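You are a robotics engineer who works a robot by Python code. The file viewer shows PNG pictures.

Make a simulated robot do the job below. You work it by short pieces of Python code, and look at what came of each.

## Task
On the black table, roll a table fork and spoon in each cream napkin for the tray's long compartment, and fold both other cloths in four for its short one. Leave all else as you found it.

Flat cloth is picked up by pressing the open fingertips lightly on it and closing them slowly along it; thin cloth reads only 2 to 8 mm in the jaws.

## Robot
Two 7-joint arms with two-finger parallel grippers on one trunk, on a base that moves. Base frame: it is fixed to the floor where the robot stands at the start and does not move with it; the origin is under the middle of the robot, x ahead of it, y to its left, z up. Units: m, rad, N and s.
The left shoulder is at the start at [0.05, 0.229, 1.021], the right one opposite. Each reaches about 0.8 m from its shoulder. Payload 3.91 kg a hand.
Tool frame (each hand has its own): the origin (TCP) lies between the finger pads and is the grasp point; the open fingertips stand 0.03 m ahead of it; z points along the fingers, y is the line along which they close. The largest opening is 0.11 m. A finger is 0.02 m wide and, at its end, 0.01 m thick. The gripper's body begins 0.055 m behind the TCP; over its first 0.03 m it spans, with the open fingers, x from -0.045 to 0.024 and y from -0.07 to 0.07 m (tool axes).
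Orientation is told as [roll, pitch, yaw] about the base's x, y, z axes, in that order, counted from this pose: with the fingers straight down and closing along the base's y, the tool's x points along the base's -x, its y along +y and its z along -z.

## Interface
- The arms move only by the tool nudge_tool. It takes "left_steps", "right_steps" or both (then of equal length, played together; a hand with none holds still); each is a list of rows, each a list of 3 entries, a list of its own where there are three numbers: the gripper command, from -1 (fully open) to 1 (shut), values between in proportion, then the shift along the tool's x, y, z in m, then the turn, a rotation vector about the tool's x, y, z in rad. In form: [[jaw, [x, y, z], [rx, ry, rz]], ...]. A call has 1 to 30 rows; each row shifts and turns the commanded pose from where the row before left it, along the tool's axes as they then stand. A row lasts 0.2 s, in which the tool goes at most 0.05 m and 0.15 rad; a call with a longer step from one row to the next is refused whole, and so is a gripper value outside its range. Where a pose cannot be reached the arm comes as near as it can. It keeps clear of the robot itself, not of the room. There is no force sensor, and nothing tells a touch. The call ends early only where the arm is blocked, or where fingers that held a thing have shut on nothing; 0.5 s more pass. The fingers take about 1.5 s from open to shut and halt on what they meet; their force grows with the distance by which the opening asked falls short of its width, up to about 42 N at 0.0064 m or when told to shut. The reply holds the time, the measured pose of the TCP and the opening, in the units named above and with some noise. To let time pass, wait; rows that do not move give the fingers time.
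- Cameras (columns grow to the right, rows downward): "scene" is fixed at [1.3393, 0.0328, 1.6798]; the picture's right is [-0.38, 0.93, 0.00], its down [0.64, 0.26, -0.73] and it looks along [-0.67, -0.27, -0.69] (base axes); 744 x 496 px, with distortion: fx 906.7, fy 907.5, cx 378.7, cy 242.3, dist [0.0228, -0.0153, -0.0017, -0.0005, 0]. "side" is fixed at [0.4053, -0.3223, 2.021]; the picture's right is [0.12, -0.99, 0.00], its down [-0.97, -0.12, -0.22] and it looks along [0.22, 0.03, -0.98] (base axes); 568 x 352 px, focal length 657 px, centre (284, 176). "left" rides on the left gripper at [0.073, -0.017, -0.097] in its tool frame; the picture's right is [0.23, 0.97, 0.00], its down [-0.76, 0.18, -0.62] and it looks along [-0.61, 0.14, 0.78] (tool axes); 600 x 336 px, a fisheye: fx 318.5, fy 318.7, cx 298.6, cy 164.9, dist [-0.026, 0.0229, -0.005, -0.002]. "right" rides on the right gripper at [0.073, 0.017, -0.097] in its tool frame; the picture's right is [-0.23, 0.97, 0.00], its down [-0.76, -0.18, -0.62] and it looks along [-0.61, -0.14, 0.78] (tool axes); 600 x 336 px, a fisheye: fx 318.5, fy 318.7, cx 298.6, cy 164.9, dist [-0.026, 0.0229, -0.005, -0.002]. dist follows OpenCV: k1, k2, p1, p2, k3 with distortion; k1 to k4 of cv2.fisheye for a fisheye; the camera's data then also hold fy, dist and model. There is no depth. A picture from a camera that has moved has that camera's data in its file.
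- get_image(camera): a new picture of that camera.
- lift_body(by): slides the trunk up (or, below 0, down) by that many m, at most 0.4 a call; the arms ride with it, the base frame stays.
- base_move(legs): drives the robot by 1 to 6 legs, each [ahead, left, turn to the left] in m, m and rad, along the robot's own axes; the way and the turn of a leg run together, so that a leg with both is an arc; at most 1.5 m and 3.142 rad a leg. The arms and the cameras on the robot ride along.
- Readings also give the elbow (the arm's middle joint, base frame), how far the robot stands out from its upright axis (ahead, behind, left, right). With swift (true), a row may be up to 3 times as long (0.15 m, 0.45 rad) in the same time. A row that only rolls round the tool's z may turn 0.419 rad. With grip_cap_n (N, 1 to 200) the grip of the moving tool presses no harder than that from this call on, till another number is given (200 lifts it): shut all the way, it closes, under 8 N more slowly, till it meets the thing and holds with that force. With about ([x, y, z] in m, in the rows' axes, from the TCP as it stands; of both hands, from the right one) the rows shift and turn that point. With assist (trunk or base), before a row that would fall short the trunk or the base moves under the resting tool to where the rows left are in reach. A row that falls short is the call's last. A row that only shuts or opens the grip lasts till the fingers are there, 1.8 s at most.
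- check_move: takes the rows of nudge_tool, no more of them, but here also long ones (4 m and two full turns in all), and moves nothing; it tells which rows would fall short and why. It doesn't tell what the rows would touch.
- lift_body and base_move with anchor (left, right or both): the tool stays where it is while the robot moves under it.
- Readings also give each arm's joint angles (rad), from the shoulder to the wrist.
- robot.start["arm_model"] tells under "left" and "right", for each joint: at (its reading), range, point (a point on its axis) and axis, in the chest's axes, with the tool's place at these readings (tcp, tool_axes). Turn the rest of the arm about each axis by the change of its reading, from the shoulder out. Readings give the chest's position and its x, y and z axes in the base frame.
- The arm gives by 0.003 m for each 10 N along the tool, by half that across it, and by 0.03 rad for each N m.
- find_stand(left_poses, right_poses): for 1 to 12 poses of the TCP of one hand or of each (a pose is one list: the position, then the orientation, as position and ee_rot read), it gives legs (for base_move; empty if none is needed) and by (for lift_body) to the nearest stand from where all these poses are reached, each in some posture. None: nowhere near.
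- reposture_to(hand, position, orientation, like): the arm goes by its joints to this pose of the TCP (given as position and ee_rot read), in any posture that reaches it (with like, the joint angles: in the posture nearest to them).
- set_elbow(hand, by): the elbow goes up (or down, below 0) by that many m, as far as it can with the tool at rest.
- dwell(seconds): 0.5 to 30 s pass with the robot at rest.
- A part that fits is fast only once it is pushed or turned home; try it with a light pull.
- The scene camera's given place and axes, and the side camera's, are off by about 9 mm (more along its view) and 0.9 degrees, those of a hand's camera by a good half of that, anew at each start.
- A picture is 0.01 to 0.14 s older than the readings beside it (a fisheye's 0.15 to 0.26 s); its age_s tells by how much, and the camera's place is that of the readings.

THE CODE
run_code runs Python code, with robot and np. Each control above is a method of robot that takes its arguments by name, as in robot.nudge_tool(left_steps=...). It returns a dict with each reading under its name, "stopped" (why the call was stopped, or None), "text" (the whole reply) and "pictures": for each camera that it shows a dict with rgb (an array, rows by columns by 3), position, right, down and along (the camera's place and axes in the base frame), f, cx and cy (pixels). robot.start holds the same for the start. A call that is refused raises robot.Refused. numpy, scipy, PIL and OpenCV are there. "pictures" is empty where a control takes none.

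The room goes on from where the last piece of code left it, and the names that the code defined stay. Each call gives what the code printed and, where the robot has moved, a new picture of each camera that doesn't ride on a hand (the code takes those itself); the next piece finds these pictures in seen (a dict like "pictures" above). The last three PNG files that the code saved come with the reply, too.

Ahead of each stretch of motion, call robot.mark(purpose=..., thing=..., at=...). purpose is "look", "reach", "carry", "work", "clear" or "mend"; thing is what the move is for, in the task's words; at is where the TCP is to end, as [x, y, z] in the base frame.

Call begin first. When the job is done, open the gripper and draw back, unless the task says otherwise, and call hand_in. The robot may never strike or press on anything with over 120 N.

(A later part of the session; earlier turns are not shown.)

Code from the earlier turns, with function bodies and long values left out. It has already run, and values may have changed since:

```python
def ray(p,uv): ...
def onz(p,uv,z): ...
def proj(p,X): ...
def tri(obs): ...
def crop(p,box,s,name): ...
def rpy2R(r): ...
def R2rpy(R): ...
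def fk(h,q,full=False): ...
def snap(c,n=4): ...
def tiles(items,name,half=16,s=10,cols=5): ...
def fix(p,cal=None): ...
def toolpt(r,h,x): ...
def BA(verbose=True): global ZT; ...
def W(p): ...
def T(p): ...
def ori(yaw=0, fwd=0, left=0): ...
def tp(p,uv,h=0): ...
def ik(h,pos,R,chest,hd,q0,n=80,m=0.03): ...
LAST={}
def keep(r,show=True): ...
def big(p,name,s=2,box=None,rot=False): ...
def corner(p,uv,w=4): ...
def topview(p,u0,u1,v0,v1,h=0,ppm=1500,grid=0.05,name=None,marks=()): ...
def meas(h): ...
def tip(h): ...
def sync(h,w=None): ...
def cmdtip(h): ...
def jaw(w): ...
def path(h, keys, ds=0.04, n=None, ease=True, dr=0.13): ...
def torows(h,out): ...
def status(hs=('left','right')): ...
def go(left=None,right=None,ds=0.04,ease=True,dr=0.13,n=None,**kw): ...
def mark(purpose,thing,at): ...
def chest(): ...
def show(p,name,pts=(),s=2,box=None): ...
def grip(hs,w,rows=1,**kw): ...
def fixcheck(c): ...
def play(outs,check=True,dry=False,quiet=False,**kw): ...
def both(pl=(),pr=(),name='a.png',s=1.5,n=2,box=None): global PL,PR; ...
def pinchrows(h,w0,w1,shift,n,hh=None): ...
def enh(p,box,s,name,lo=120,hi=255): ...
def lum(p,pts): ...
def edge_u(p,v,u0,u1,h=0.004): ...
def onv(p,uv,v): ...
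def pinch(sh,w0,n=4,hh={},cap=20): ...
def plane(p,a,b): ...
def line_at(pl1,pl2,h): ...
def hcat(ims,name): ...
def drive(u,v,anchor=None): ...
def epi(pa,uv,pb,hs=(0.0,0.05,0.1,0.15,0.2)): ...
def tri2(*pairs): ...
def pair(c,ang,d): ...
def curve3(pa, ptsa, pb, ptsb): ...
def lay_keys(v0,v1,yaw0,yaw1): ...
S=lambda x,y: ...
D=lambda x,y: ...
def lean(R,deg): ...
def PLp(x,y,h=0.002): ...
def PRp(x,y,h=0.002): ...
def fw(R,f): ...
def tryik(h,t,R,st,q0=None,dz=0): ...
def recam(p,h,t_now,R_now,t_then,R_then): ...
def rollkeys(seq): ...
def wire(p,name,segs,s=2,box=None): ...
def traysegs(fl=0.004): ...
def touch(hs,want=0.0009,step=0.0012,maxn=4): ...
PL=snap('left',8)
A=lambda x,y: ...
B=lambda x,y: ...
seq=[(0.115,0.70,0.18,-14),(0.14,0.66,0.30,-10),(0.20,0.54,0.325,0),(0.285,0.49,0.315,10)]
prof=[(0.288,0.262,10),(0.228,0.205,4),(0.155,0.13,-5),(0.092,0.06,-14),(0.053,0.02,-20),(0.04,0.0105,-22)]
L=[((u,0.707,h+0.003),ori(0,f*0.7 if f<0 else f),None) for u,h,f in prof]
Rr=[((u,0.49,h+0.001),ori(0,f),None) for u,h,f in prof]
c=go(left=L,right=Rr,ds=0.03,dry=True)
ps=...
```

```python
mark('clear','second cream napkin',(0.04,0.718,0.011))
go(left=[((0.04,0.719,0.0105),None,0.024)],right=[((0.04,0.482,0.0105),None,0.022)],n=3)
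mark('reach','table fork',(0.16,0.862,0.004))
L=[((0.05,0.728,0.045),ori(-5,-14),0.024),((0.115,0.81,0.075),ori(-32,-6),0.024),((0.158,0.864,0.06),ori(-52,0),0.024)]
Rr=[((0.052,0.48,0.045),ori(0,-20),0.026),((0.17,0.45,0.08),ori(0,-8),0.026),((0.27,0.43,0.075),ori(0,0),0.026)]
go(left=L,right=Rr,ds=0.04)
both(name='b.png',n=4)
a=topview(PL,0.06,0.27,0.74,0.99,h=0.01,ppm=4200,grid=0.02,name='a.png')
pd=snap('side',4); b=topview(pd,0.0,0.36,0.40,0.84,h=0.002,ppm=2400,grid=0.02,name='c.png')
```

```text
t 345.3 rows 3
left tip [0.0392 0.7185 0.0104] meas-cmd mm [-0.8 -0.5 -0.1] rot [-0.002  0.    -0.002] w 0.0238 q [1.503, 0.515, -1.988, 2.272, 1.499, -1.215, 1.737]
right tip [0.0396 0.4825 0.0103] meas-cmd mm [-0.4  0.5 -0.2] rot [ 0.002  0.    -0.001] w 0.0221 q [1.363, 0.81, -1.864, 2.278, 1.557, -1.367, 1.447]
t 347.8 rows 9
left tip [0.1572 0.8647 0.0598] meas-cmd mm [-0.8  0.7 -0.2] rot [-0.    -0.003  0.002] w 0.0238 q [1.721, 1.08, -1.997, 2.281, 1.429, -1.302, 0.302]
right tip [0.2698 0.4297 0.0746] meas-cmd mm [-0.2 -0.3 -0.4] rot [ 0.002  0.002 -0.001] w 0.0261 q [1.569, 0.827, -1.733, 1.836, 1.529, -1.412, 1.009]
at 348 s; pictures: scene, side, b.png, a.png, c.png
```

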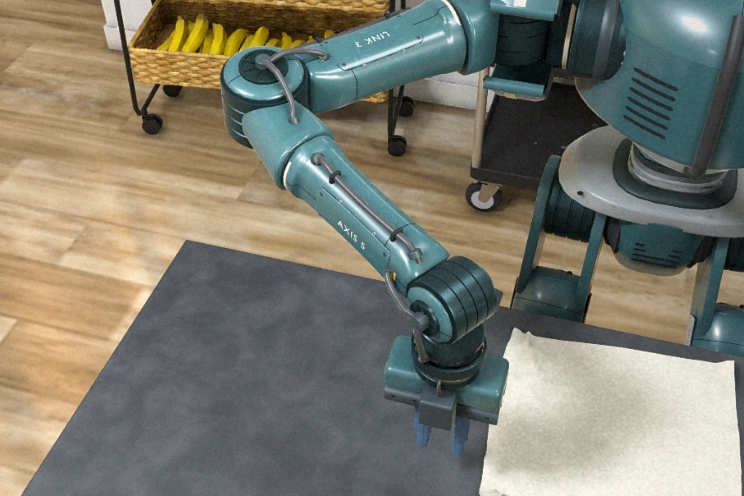

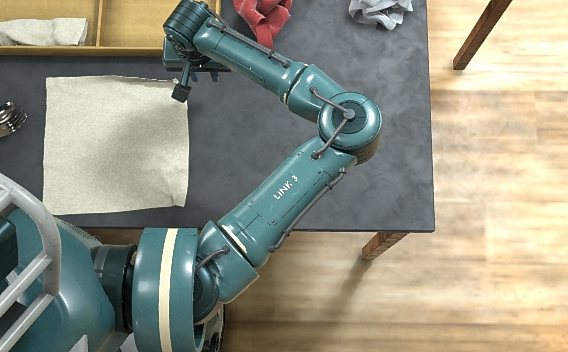

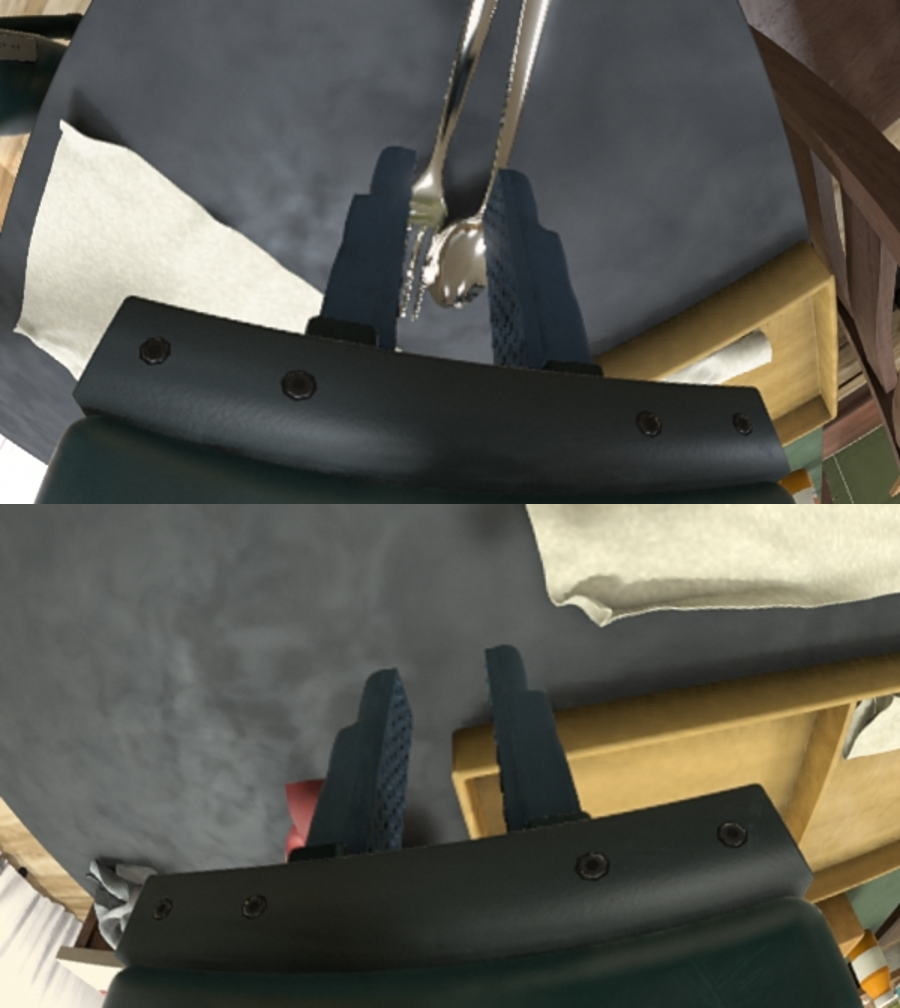

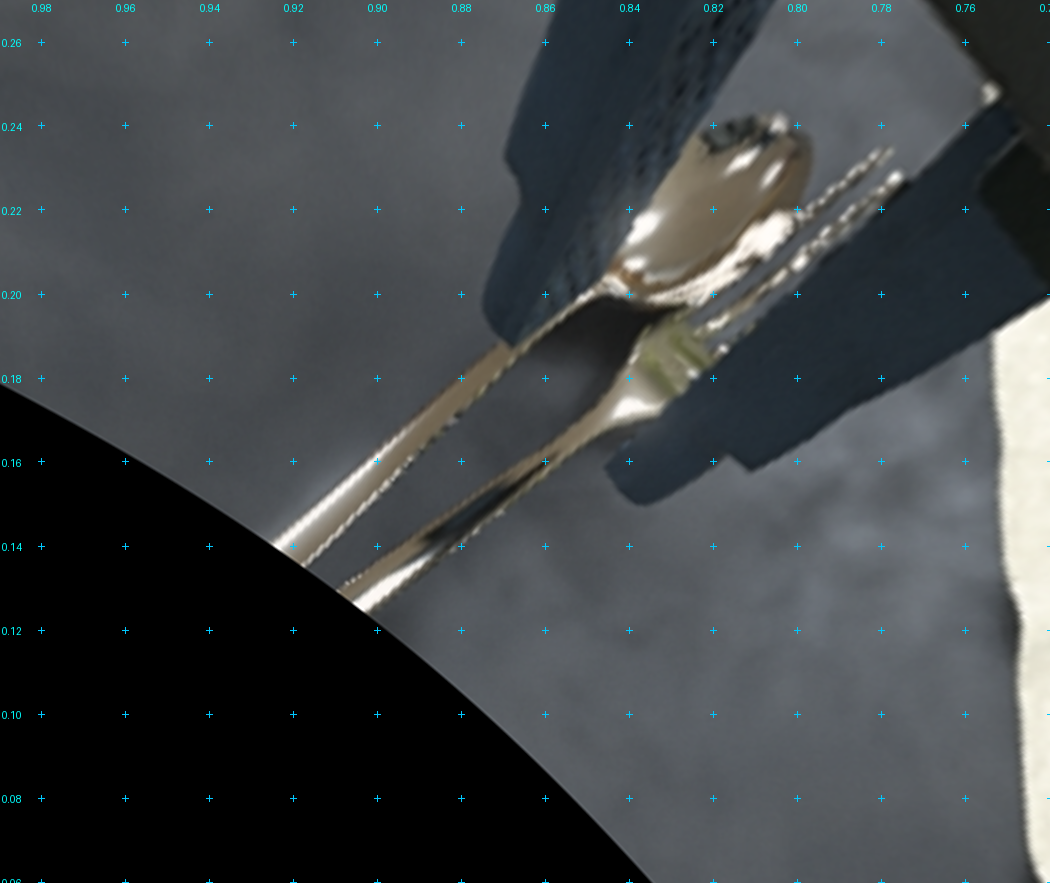

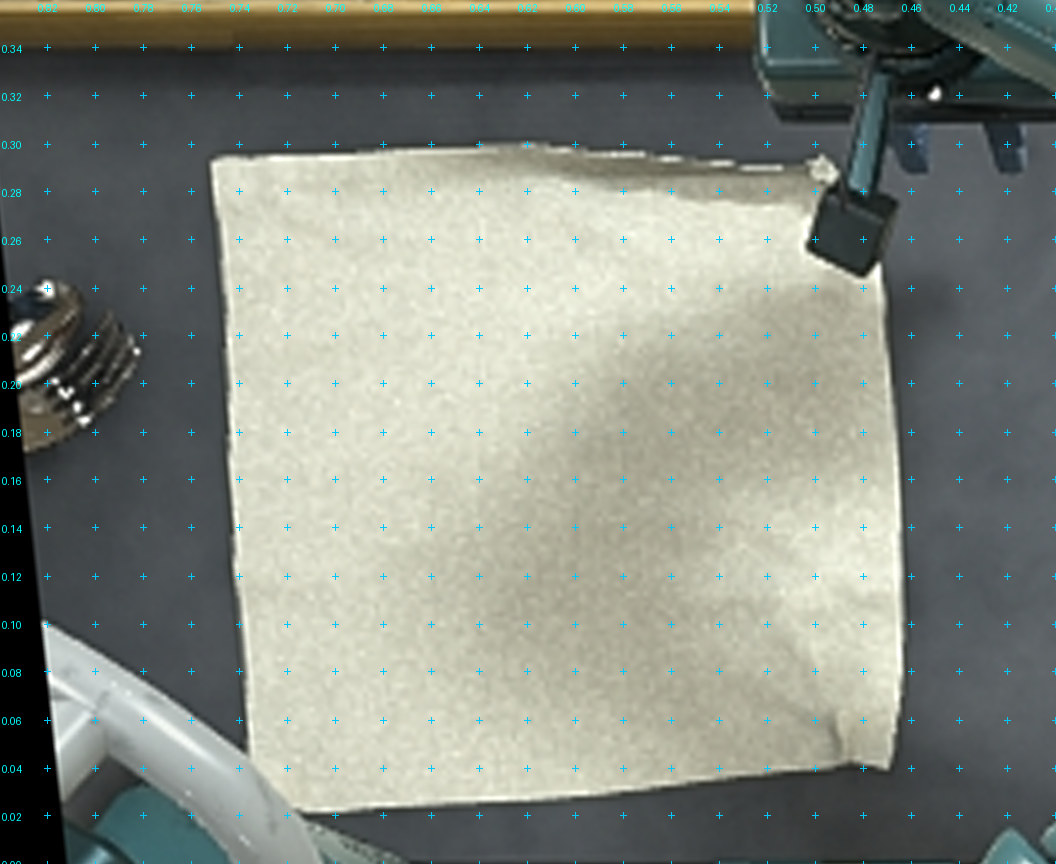

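```python
a0=np.radians(126.1); ax=np.array([np.cos(a0),np.sin(a0)]); sd=np.array([np.sin(a0),-np.cos(a0)])  # sd points to the spoon
G=np.array([0.170,0.846])+0.019*ax; P=G-0.002*sd; print(G,sd)
go(left=[((P[0],P[1],0.03),ori(-53.9),0.019),((P[0],P[1],0.0038),ori(-53.9),0.019)],ds=0.022)
pinch({'left':(0.002*sd[0],0.002*sd[1],0)},0.019,n=2)
assert LAST['left_grip_width']>0.003
mark('carry','table fork',(0.198,0.608,0.006))
Q=G-0.014*sd
go(left=[((Q[0],Q[1],0.008),None,None),((Q[0]-0.002,Q[1]-0.02,0.04),ori(-57),None),((0.19,0.68,0.05),ori(-79),None),((0.198,0.61,0.03),ori(-84),None),((0.198,0.608,0.0058),ori(-84),None)],ds=0.03)
grip(['left'],0.022,quiet=True)
mark('reach','table spoon',(0.187,0.866,0.008))
go(left=[((0.198,0.615,0.045),None,0.024),((0.192,0.75,0.075),ori(-68),0.024),((0.185,0.868,0.06),ori(-50),0.024)],ds=0.04)
PL=snap('left',4); show(PL,'b.png',s=2)
a=topview(PL,0.06,0.27,0.74,0.99,h=0.013,ppm=4200,grid=0.02,name='a.png')
pd=snap('side',5); b=topview(pd,0.0,0.36,0.40,0.84,h=0.006,ppm=2400,grid=0.02,name='c.png')
```

```text
[0.1588 0.8614] [0.808  0.5892]
t 349.0 rows 4
left tip [0.1567 0.8603 0.0034] meas-cmd mm [-0.5  0.1 -0.4] rot [ 0.001 -0.001  0.001] w 0.0188 q [1.599, 1.012, -2.077, 2.213, 1.276, -1.182, 0.321]
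t 349.9 rows 3
left tip [0.1587 0.8611 0.0032] meas-cmd mm [-0.1 -0.3 -0.6] rot [ 0.001 -0.001  0.001] w 0.0066 q [1.599, 1.012, -2.075, 2.208, 1.279, -1.18, 0.314]
t 352.8 rows 12
left tip [0.1978 0.6077 0.0053] meas-cmd mm [-0.2 -0.3 -0.5] rot [0.002 0.003 0.003] w 0.0066 q [1.546, 0.15, -1.918, 1.714, 1.497, -1.229, 0.12]
t 355.7 rows 9
left tip [0.1841 0.868  0.06  ] meas-cmd mm [-0.9  0.   0. ] rot [ 0.001 -0.002 -0.004] w 0.0248 q [1.707, 1.044, -1.974, 2.18, 1.459, -1.299, 0.265]
at 356 s; pictures: scene, side, b.png, a.png, c.png
```

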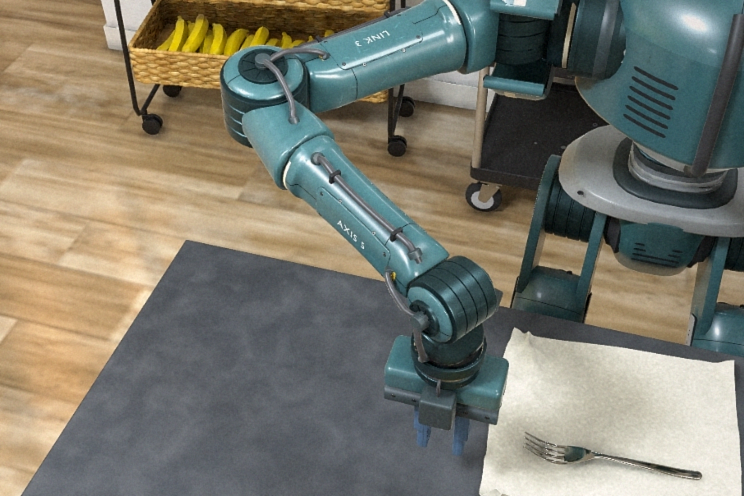

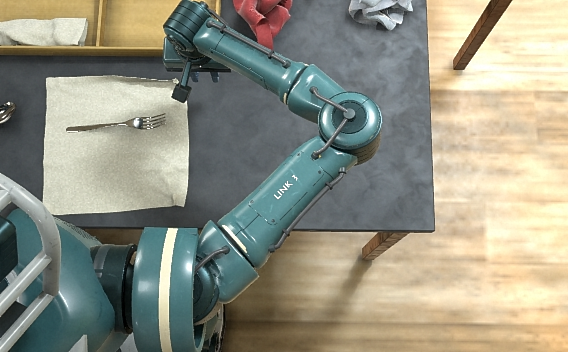

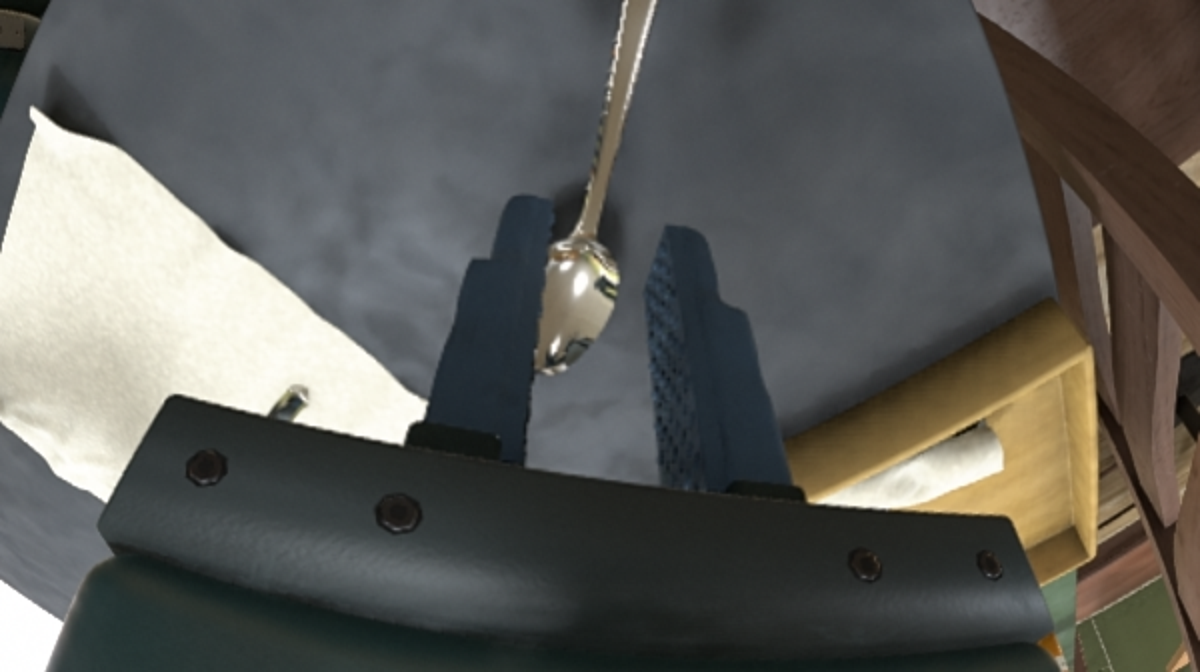

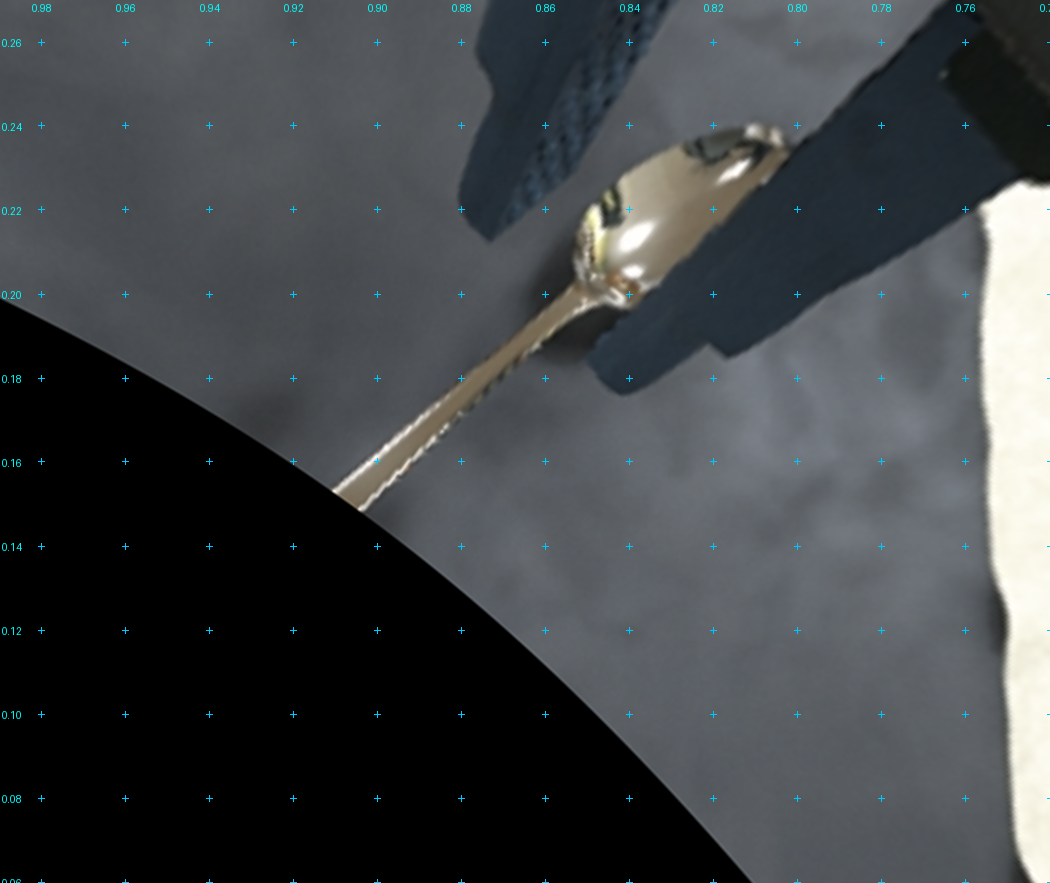

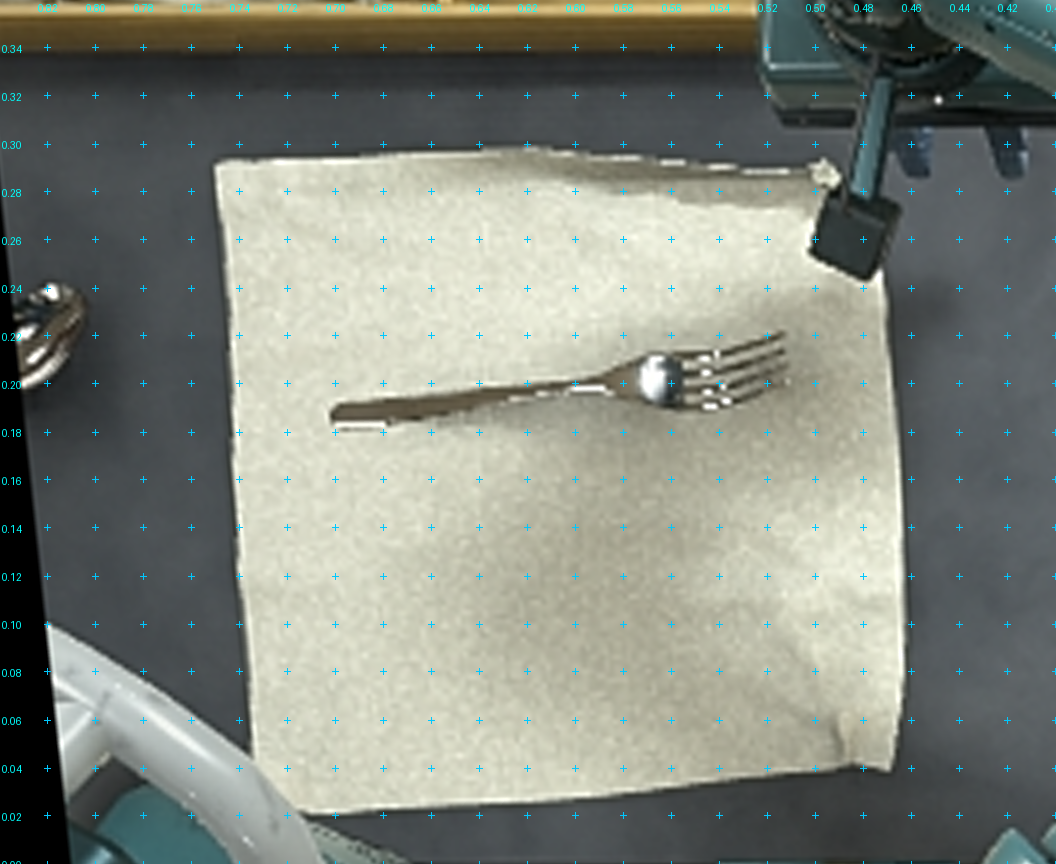

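```python
go(left=[((0.1863,0.865,0.008),ori(-49.3),0.024)],ds=0.022)
pinch({'left':(0,0,0)},0.024,n=2)
assert LAST['left_grip_width']>0.003
mark('carry','table spoon',(0.1986,0.602,0.016))
go(left=[((0.188,0.85,0.045),ori(-52),None),((0.197,0.68,0.06),ori(-79),None),((0.1986,0.604,0.038),ori(-84),None),((0.1986,0.602,0.0158),ori(-84),None)],ds=0.03)
grip(['left'],0.024,quiet=True)
mark('reach','second cream napkin',(0.296,0.734,0.003))
go(left=[((0.199,0.605,0.05),None,0.026),((0.25,0.68,0.06),ori(-42),0.026),((0.292,0.733,0.035),ori(2),0.026)],right=[((0.283,0.485,0.05),ori(0),0.026)],ds=0.04)
both(name='b.png',n=4)
pd=snap('side',5); b=topview(pd,0.10,0.34,0.44,0.78,h=0.012,ppm=3200,grid=0.02,name='c.png')
ps=snap('scene',4); show(ps,'a.png',s=5,box=(470,400,744,496))
```

```text
t 356.8 rows 4
left tip [0.186  0.8652 0.0078] meas-cmd mm [-0.3  0.2 -0.2] rot [ 0.004 -0.     0.003] w 0.0248 q [1.614, 0.986, -2.047, 2.117, 1.349, -1.189, 0.316]
t 358.7 rows 3
left tip [0.1861 0.8651 0.0078] meas-cmd mm [-0.2  0.1 -0.2] rot [ 0.003 -0.002  0.003] w 0.0053 q [1.613, 0.986, -2.047, 2.117, 1.347, -1.189, 0.316]
t 361.5 rows 12
left tip [0.198  0.602  0.0156] meas-cmd mm [-0.6  0.  -0.2] rot [-0.003 -0.004 -0.002] w 0.0053 q [1.541, 0.143, -1.892, 1.714, 1.487, -1.25, 0.124]
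t 365.5 rows 14
left tip [0.2914 0.7337 0.0354] meas-cmd mm [-0.6  0.7  0.4] rot [ 0.003  0.002 -0.   ] w 0.0244 q [1.604, 0.475, -1.892, 1.634, 1.583, -1.267, 1.192]
right tip [0.2828 0.4846 0.0498] meas-cmd mm [-0.2 -0.4 -0.2] rot [-0. -0. -0.] w 0.0261 q [1.522, 0.649, -1.737, 1.737, 1.499, -1.384, 1.093]
at 366 s; pictures: scene, side, b.png, c.png, a.png
```

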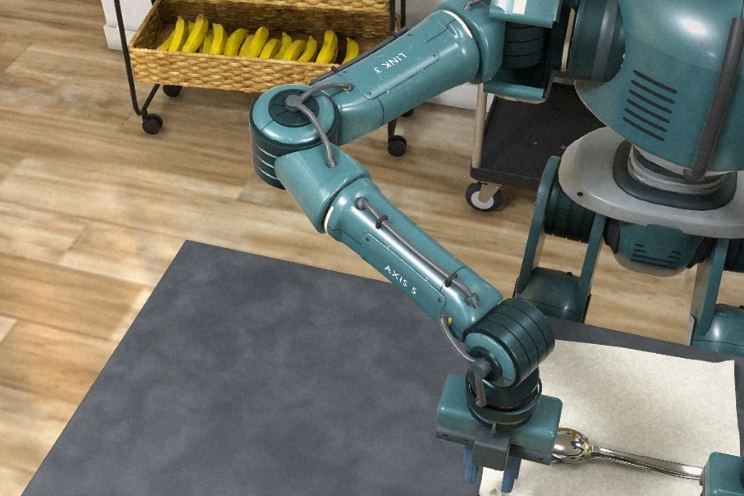

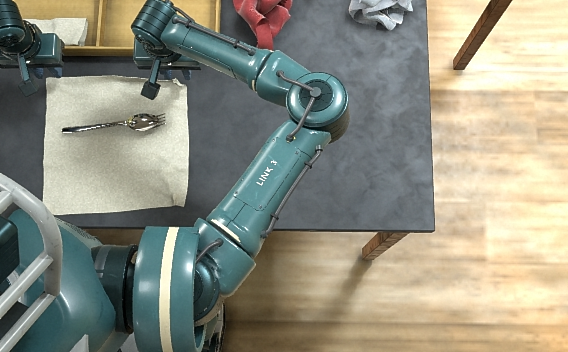

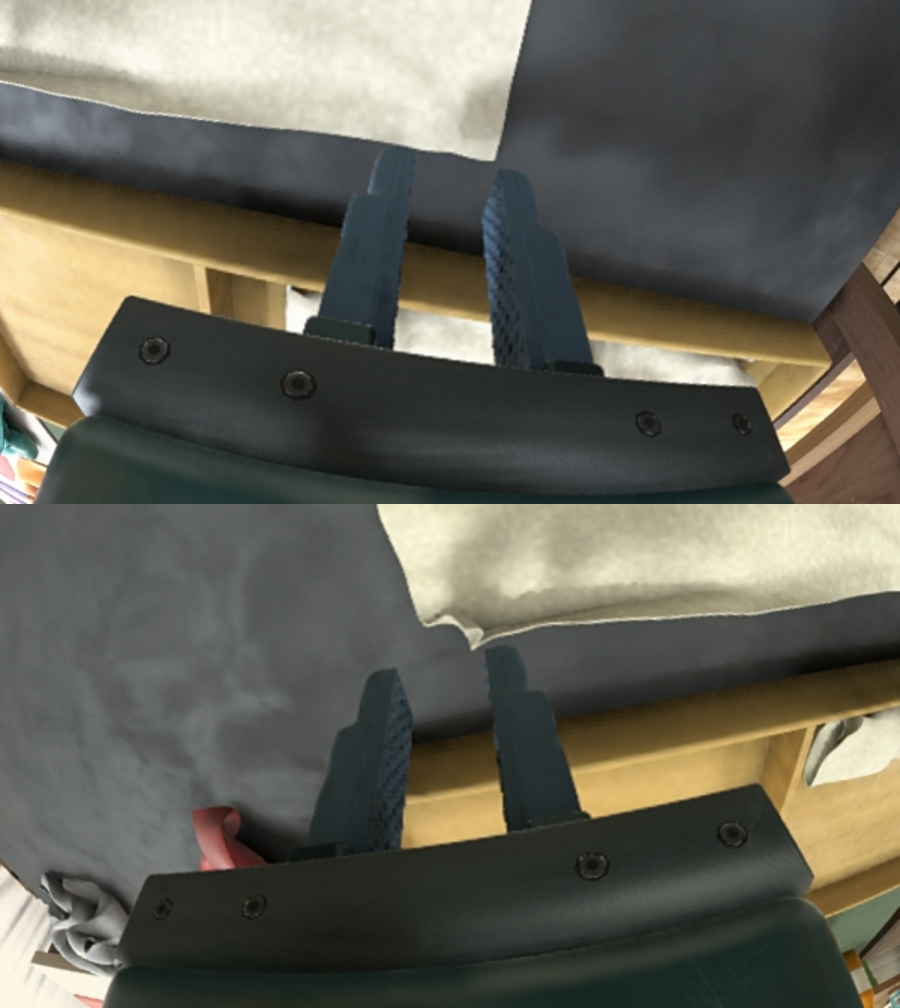

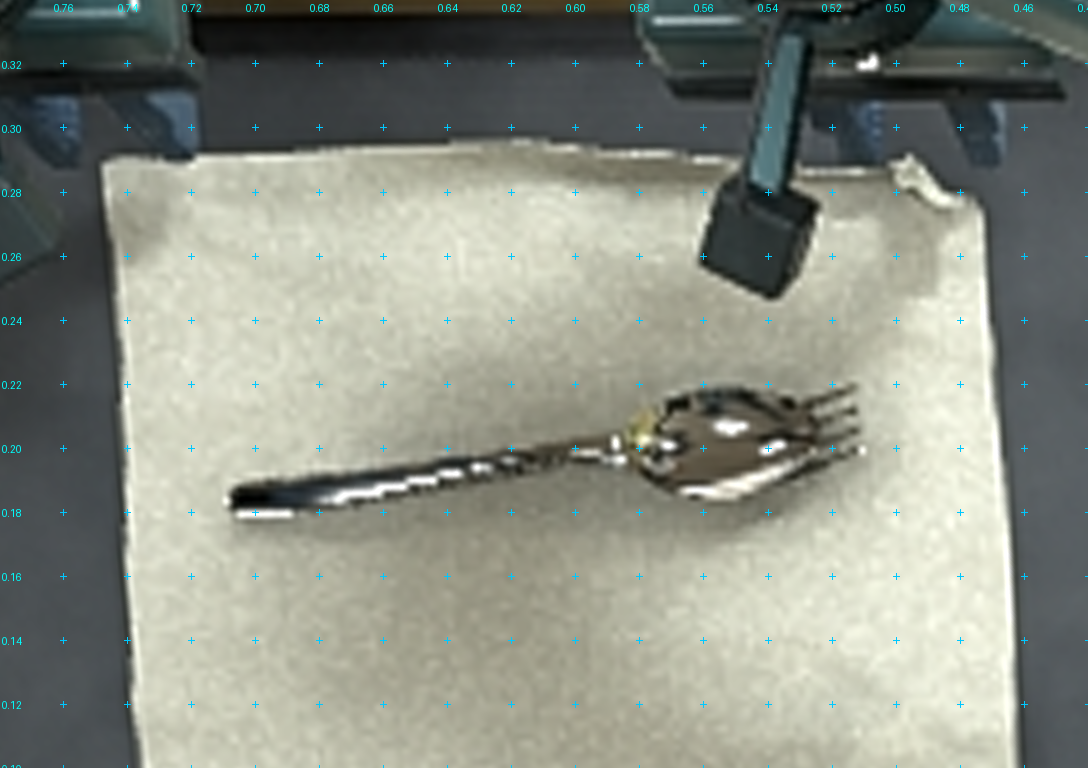

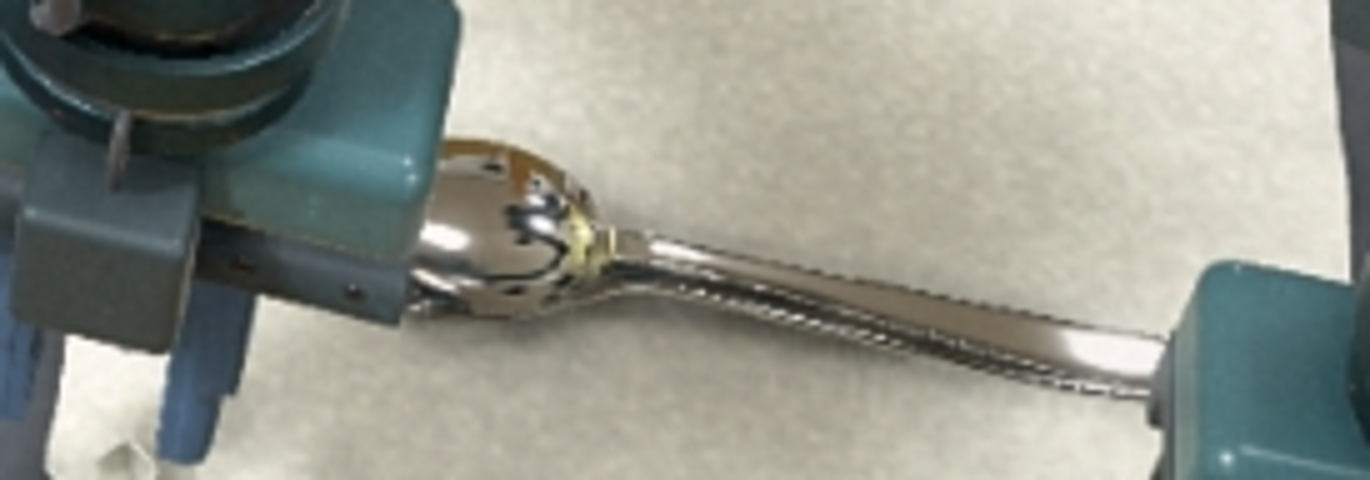

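```python
print(PLp(495,161),PLp(430,152),PLp(350,138))
L=[((0.294,0.734,0.02),ori(2),0.026),((0.295,0.734,0.003),ori(2),0.026)]
Rr=[((0.268,0.493,0.022),ori(1),0.026),((0.276,0.494,0.009),ori(2),0.026),((0.298,0.495,0.007),ori(3),0.026),((0.301,0.495,0.004),ori(3),0.026)]
go(left=L,right=Rr,ds=0.014)
both(name='b.png',n=2)
```

```text
[0.2955 0.7532 0.002 ] [0.2982 0.7285 0.002 ] [0.2996 0.698  0.002 ]
t 367.2 rows 7
left tip [0.2938 0.7345 0.0039] meas-cmd mm [-1.2  0.5  0.9] rot [ 0.003  0.002 -0.003] w 0.0244 q [1.536, 0.454, -1.915, 1.585, 1.532, -1.216, 1.178]
right tip [0.3003 0.4952 0.0046] meas-cmd mm [-0.7  0.2  0.6] rot [0.002 0.004 0.   ] w 0.0261 q [1.435, 0.567, -1.768, 1.593, 1.45, -1.306, 0.997]
at 367 s; pictures: scene, side, b.png
```

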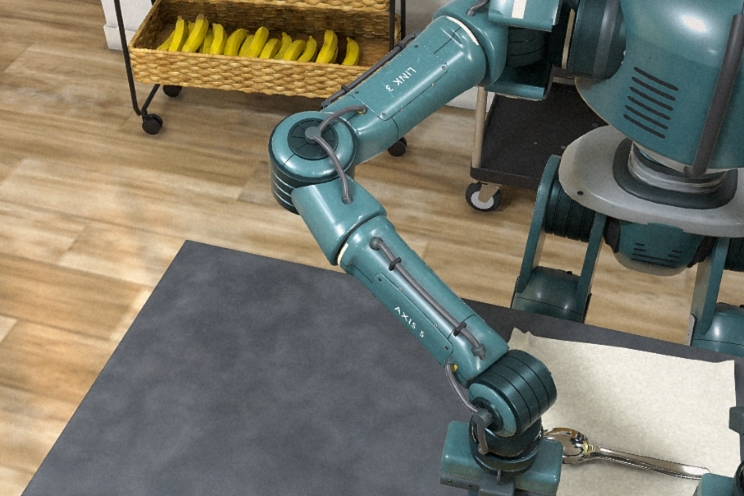

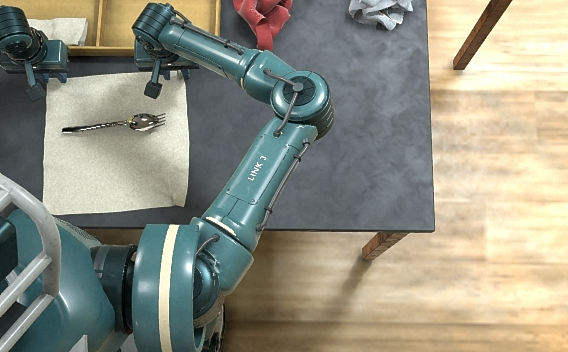

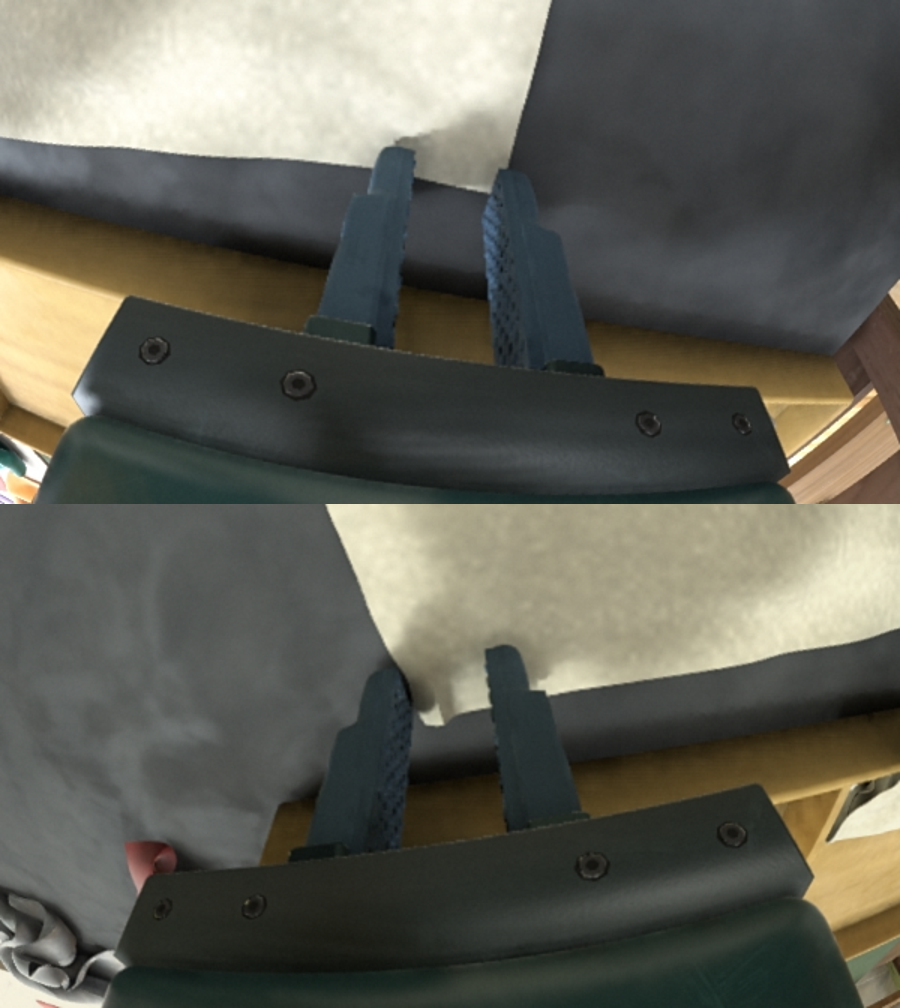

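```python
print(PRp(415,712),PRp(440,725),PRp(480,712),PRp(560,693),PRp(395,660))
go(right=[((0.305,0.499,0.009),None,0.026),((0.311,0.5035,0.0039),None,0.026)],ds=0.006)
pinch({'left':(0,-0.0095,0),'right':(0,0.010,0)},{'left':0.0245,'right':0.026})
both(name='b.png',n=2)
```

```text
[0.3101 0.4827 0.002 ] [0.3168 0.4899 0.002 ] [0.3139 0.504  0.002 ] [0.3108 0.5312 0.002 ] [0.2898 0.4807 0.002 ]
t 368.5 rows 4
right tip [0.3104 0.5036 0.0045] meas-cmd mm [-0.6  0.1  0.6] rot [ 0.002  0.002 -0.002] w 0.0261 q [1.431, 0.529, -1.759, 1.539, 1.457, -1.309, 0.981]
t 370.2 rows 5
left tip [0.2941 0.7241 0.004 ] meas-cmd mm [-0.9 -0.4  1. ] rot [ 0.002  0.002 -0.002] w 0.0017 q [1.531, 0.426, -1.906, 1.566, 1.534, -1.222, 1.189]
right tip [0.3104 0.5137 0.0046] meas-cmd mm [-0.6  0.2  0.7] rot [0.001 0.002 0.002] w 0.0023 q [1.428, 0.501, -1.754, 1.525, 1.456, -1.314, 0.995]
at 370 s; pictures: scene, side, b.png
```

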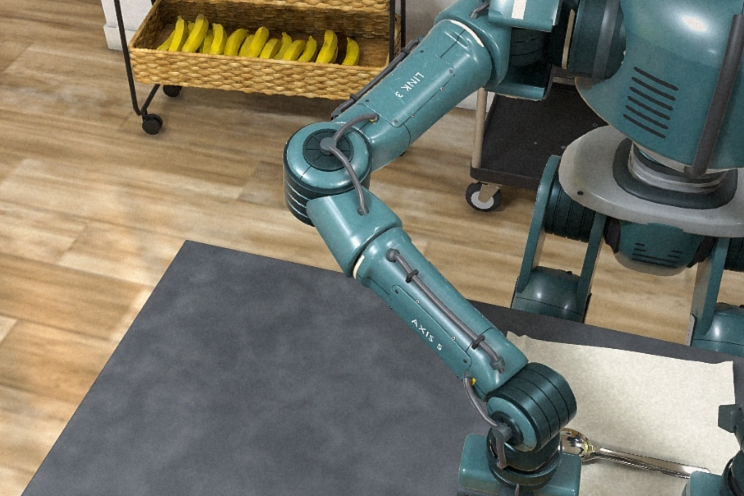

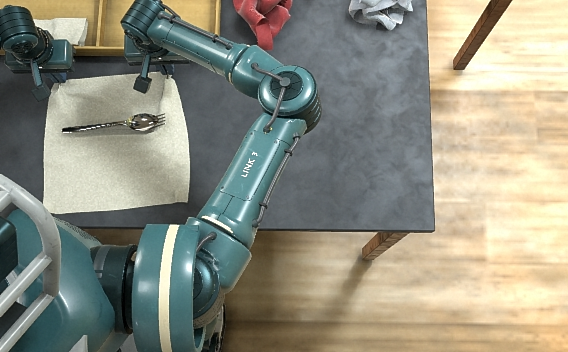

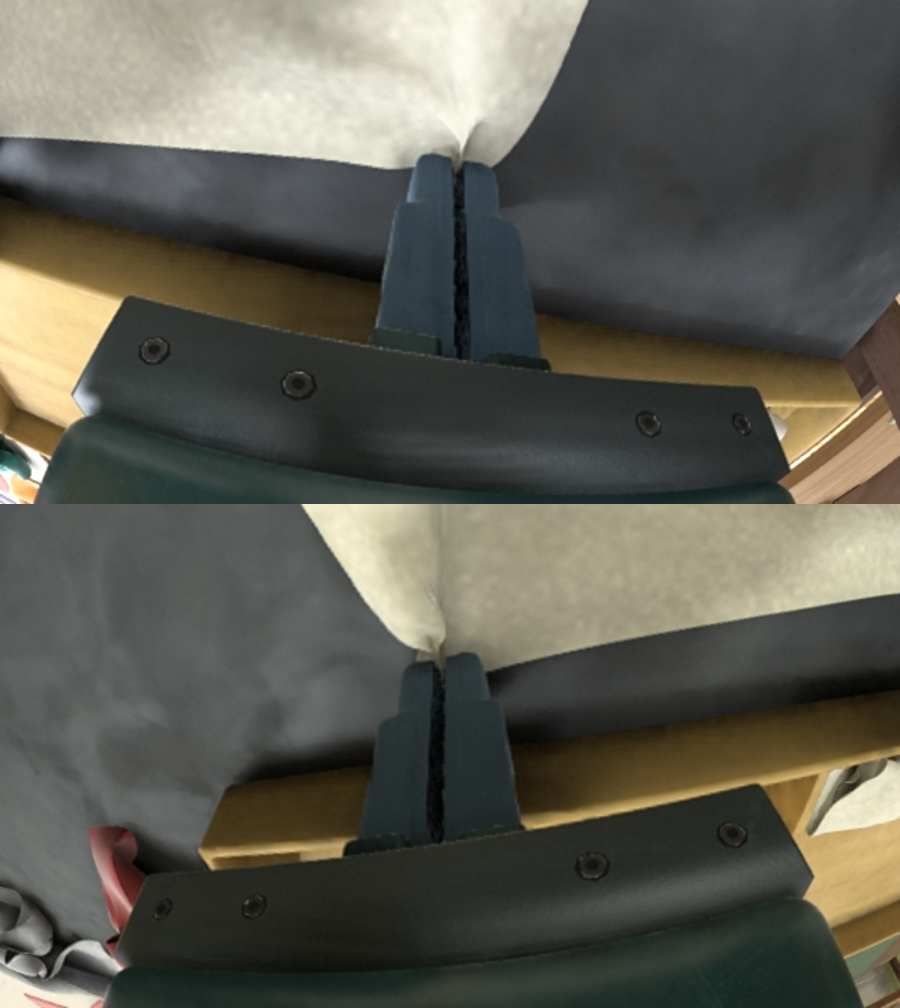

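```python
for F in (33,26,20,14,8):
    Rr=[((0.299,0.511,0.03),ori(3,F*.25),None),((0.262,0.507,0.06),ori(3,F*.55),None),((0.215,0.502,0.058),ori(4,F*.85),None),((0.181,0.499,0.035),ori(5,F),None)]
    L=[((0.282,0.7245,0.032),ori(3,F*.25),None),((0.243,0.7205,0.063),ori(3,F*.55),None),((0.194,0.7155,0.058),ori(4,F*.85),None),((0.158,0.7115,0.024),ori(5,F),None)]
    c=robot.check_move(**{h+'_steps':torows(h,path(h,k,0.022,11,True,0.13)) for h,k in (('left',L),('right',Rr))})
    print(F,c['text'][:150])
    if fixcheck(c): break
mark('work','second cream napkin',(0.158,0.7115,0.024))
go(left=L,right=Rr,ds=0.022)
both(name='b.png',n=2)
ps=snap('scene',3); show(ps,'a.png',s=4,box=(440,300,744,496))
pd=snap('side',4); b=topview(pd,0.08,0.30,0.44,0.78,h=0.012,ppm=3200,grid=0.02,name='c.png')
```

```text
33 every row is in reach
t 372.7 rows 10
left tip [0.1572 0.7112 0.0243] meas-cmd mm [-0.8 -0.3  0.3] rot [0.004 0.005 0.001] w 0.0017 q [1.51, 0.372, -2.128, 2.382, 0.611, -1.555, 2.288]
right tip [0.1802 0.499  0.0347] meas-cmd mm [-0.8 -0.  -0.3] rot [0.005 0.002 0.002] w 0.0023 q [1.405, 0.726, -1.998, 2.445, 0.506, -1.492, 1.805]
at 373 s; pictures: scene, side, b.png, a.png, c.png
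```

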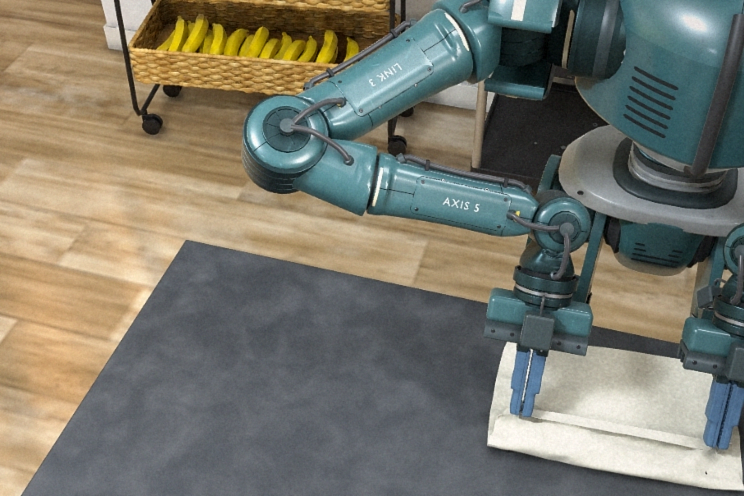

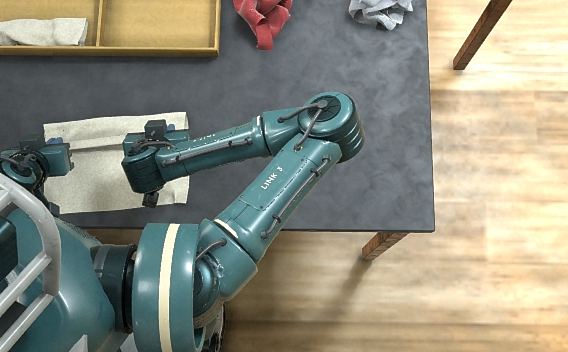

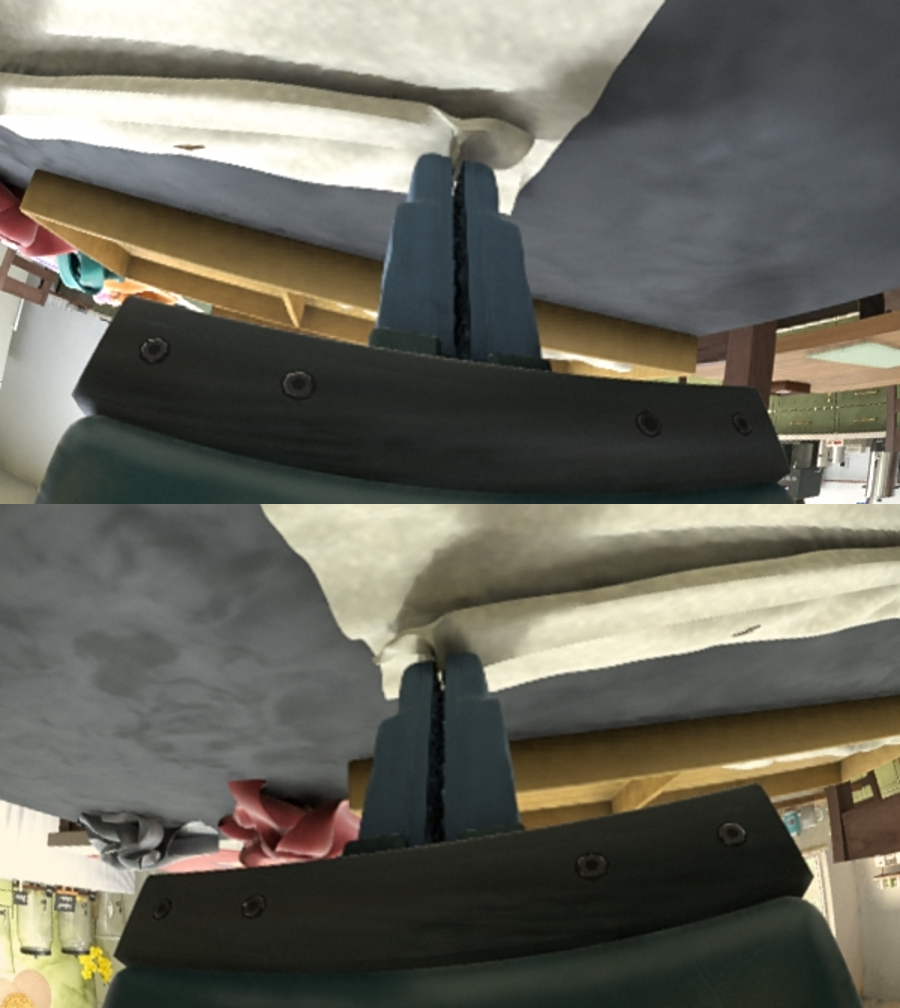

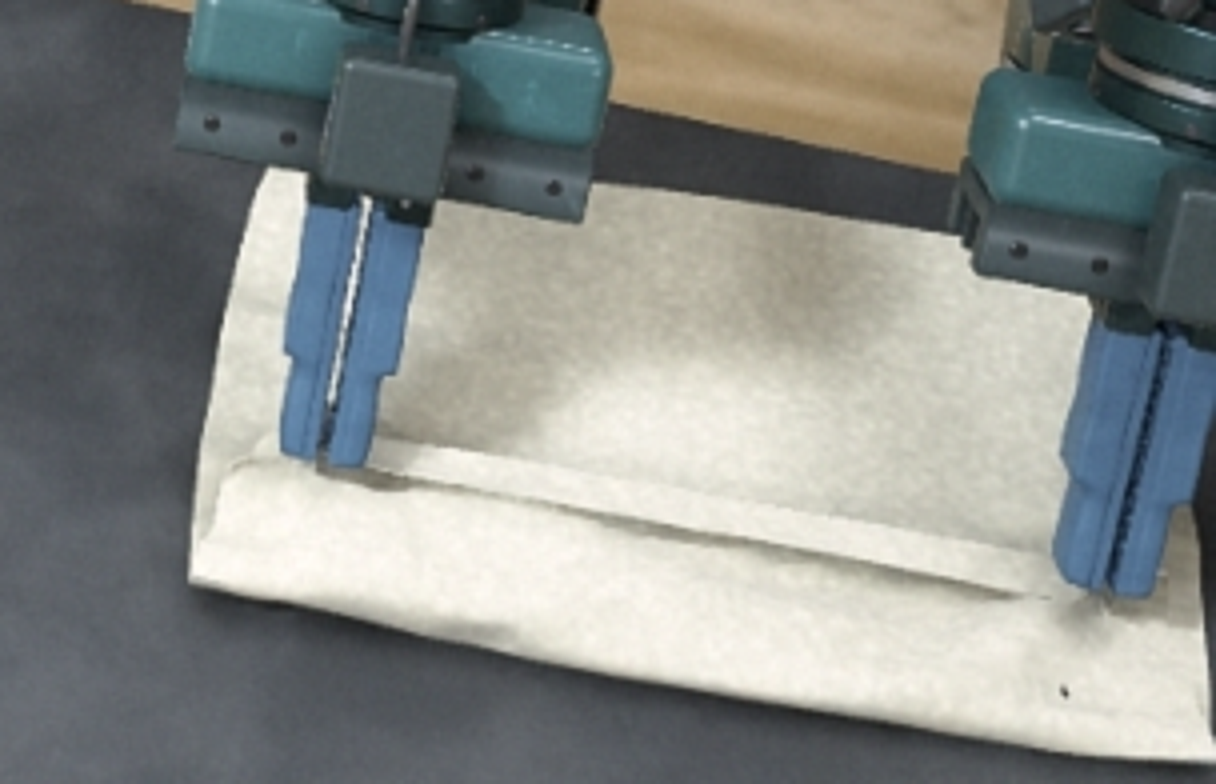

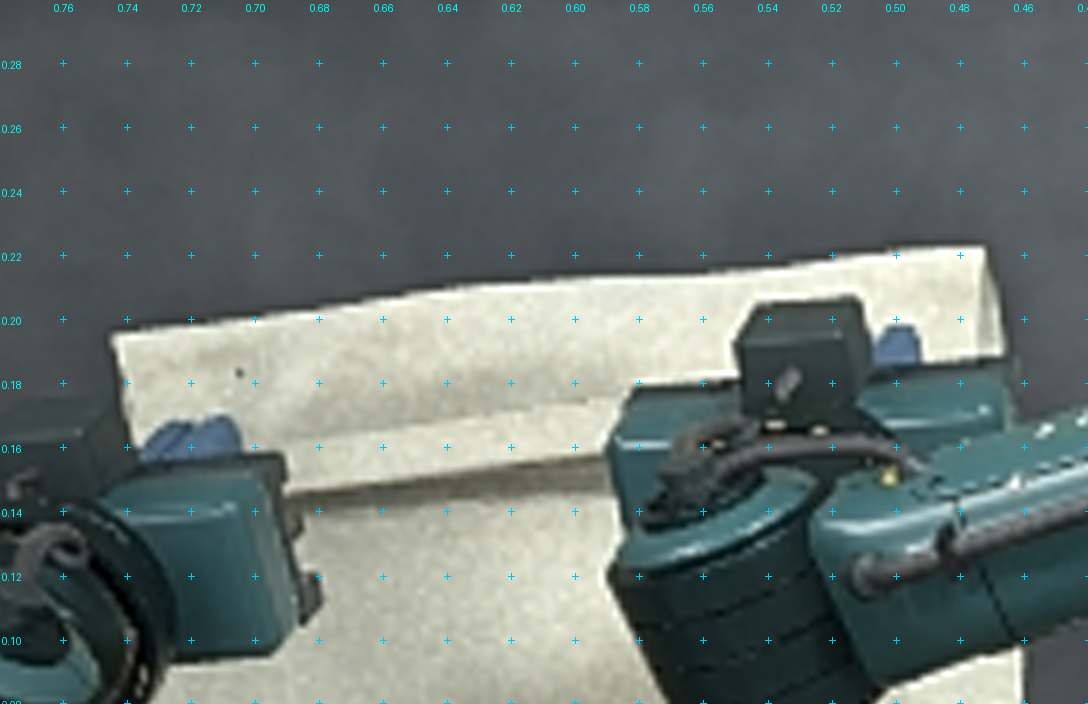

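```python
mark('clear','second cream napkin',(0.156,0.7185,0.02))
go(left=[((0.156,0.7185,0.021),None,0.022)],right=[((0.180,0.492,0.034),None,0.022)],n=3)
mark('reach','second cream napkin',(0.02,0.715,0.005))
L=[((0.148,0.719,0.05),ori(5,26),0.026),((0.08,0.717,0.06),ori(4,2),0.026),((0.026,0.714,0.04),ori(4,-14),0.026)]
Rr=[((0.172,0.491,0.06),ori(5,26),0.026),((0.10,0.489,0.065),ori(5,0),0.026),((0.042,0.487,0.04),ori(5,-18),0.026)]
go(left=L,right=Rr,ds=0.04,dr=0.14)
both(name='b.png',n=3)
ps=snap('scene',4); show(ps,'a.png',s=4,box=(440,300,744,496))
pd=snap('side',5); b=topview(pd,0.0,0.26,0.44,0.78,h=0.008,ppm=3200,grid=0.02,name='c.png')
```

```text
t 373.8 rows 3
left tip [0.1551 0.7185 0.0211] meas-cmd mm [-0.9 -0.   0.1] rot [ 0.001 -0.    -0.001] w 0.0221 q [1.503, 0.394, -2.149, 2.398, 0.576, -1.553, 2.293]
right tip [0.1793 0.4921 0.0337] meas-cmd mm [-0.7  0.1 -0.3] rot [0.005 0.004 0.002] w 0.0221 q [1.403, 0.757, -2.009, 2.454, 0.492, -1.478, 1.792]
t 375.8 rows 8
left tip [0.025  0.7137 0.0401] meas-cmd mm [-1.  -0.3  0.1] rot [-0.001  0.     0.002] w 0.0261 q [1.499, 0.513, -1.894, 2.358, 1.51, -1.295, 1.902]
right tip [0.041  0.4873 0.0398] meas-cmd mm [-1.   0.3 -0.2] rot [ 0.002 -0.002 -0.004] w 0.0261 q [1.447, 0.812, -1.848, 2.363, 1.562, -1.379, 1.447]
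at 376 s; pictures: scene, side, b.png, a.png, c.png
```

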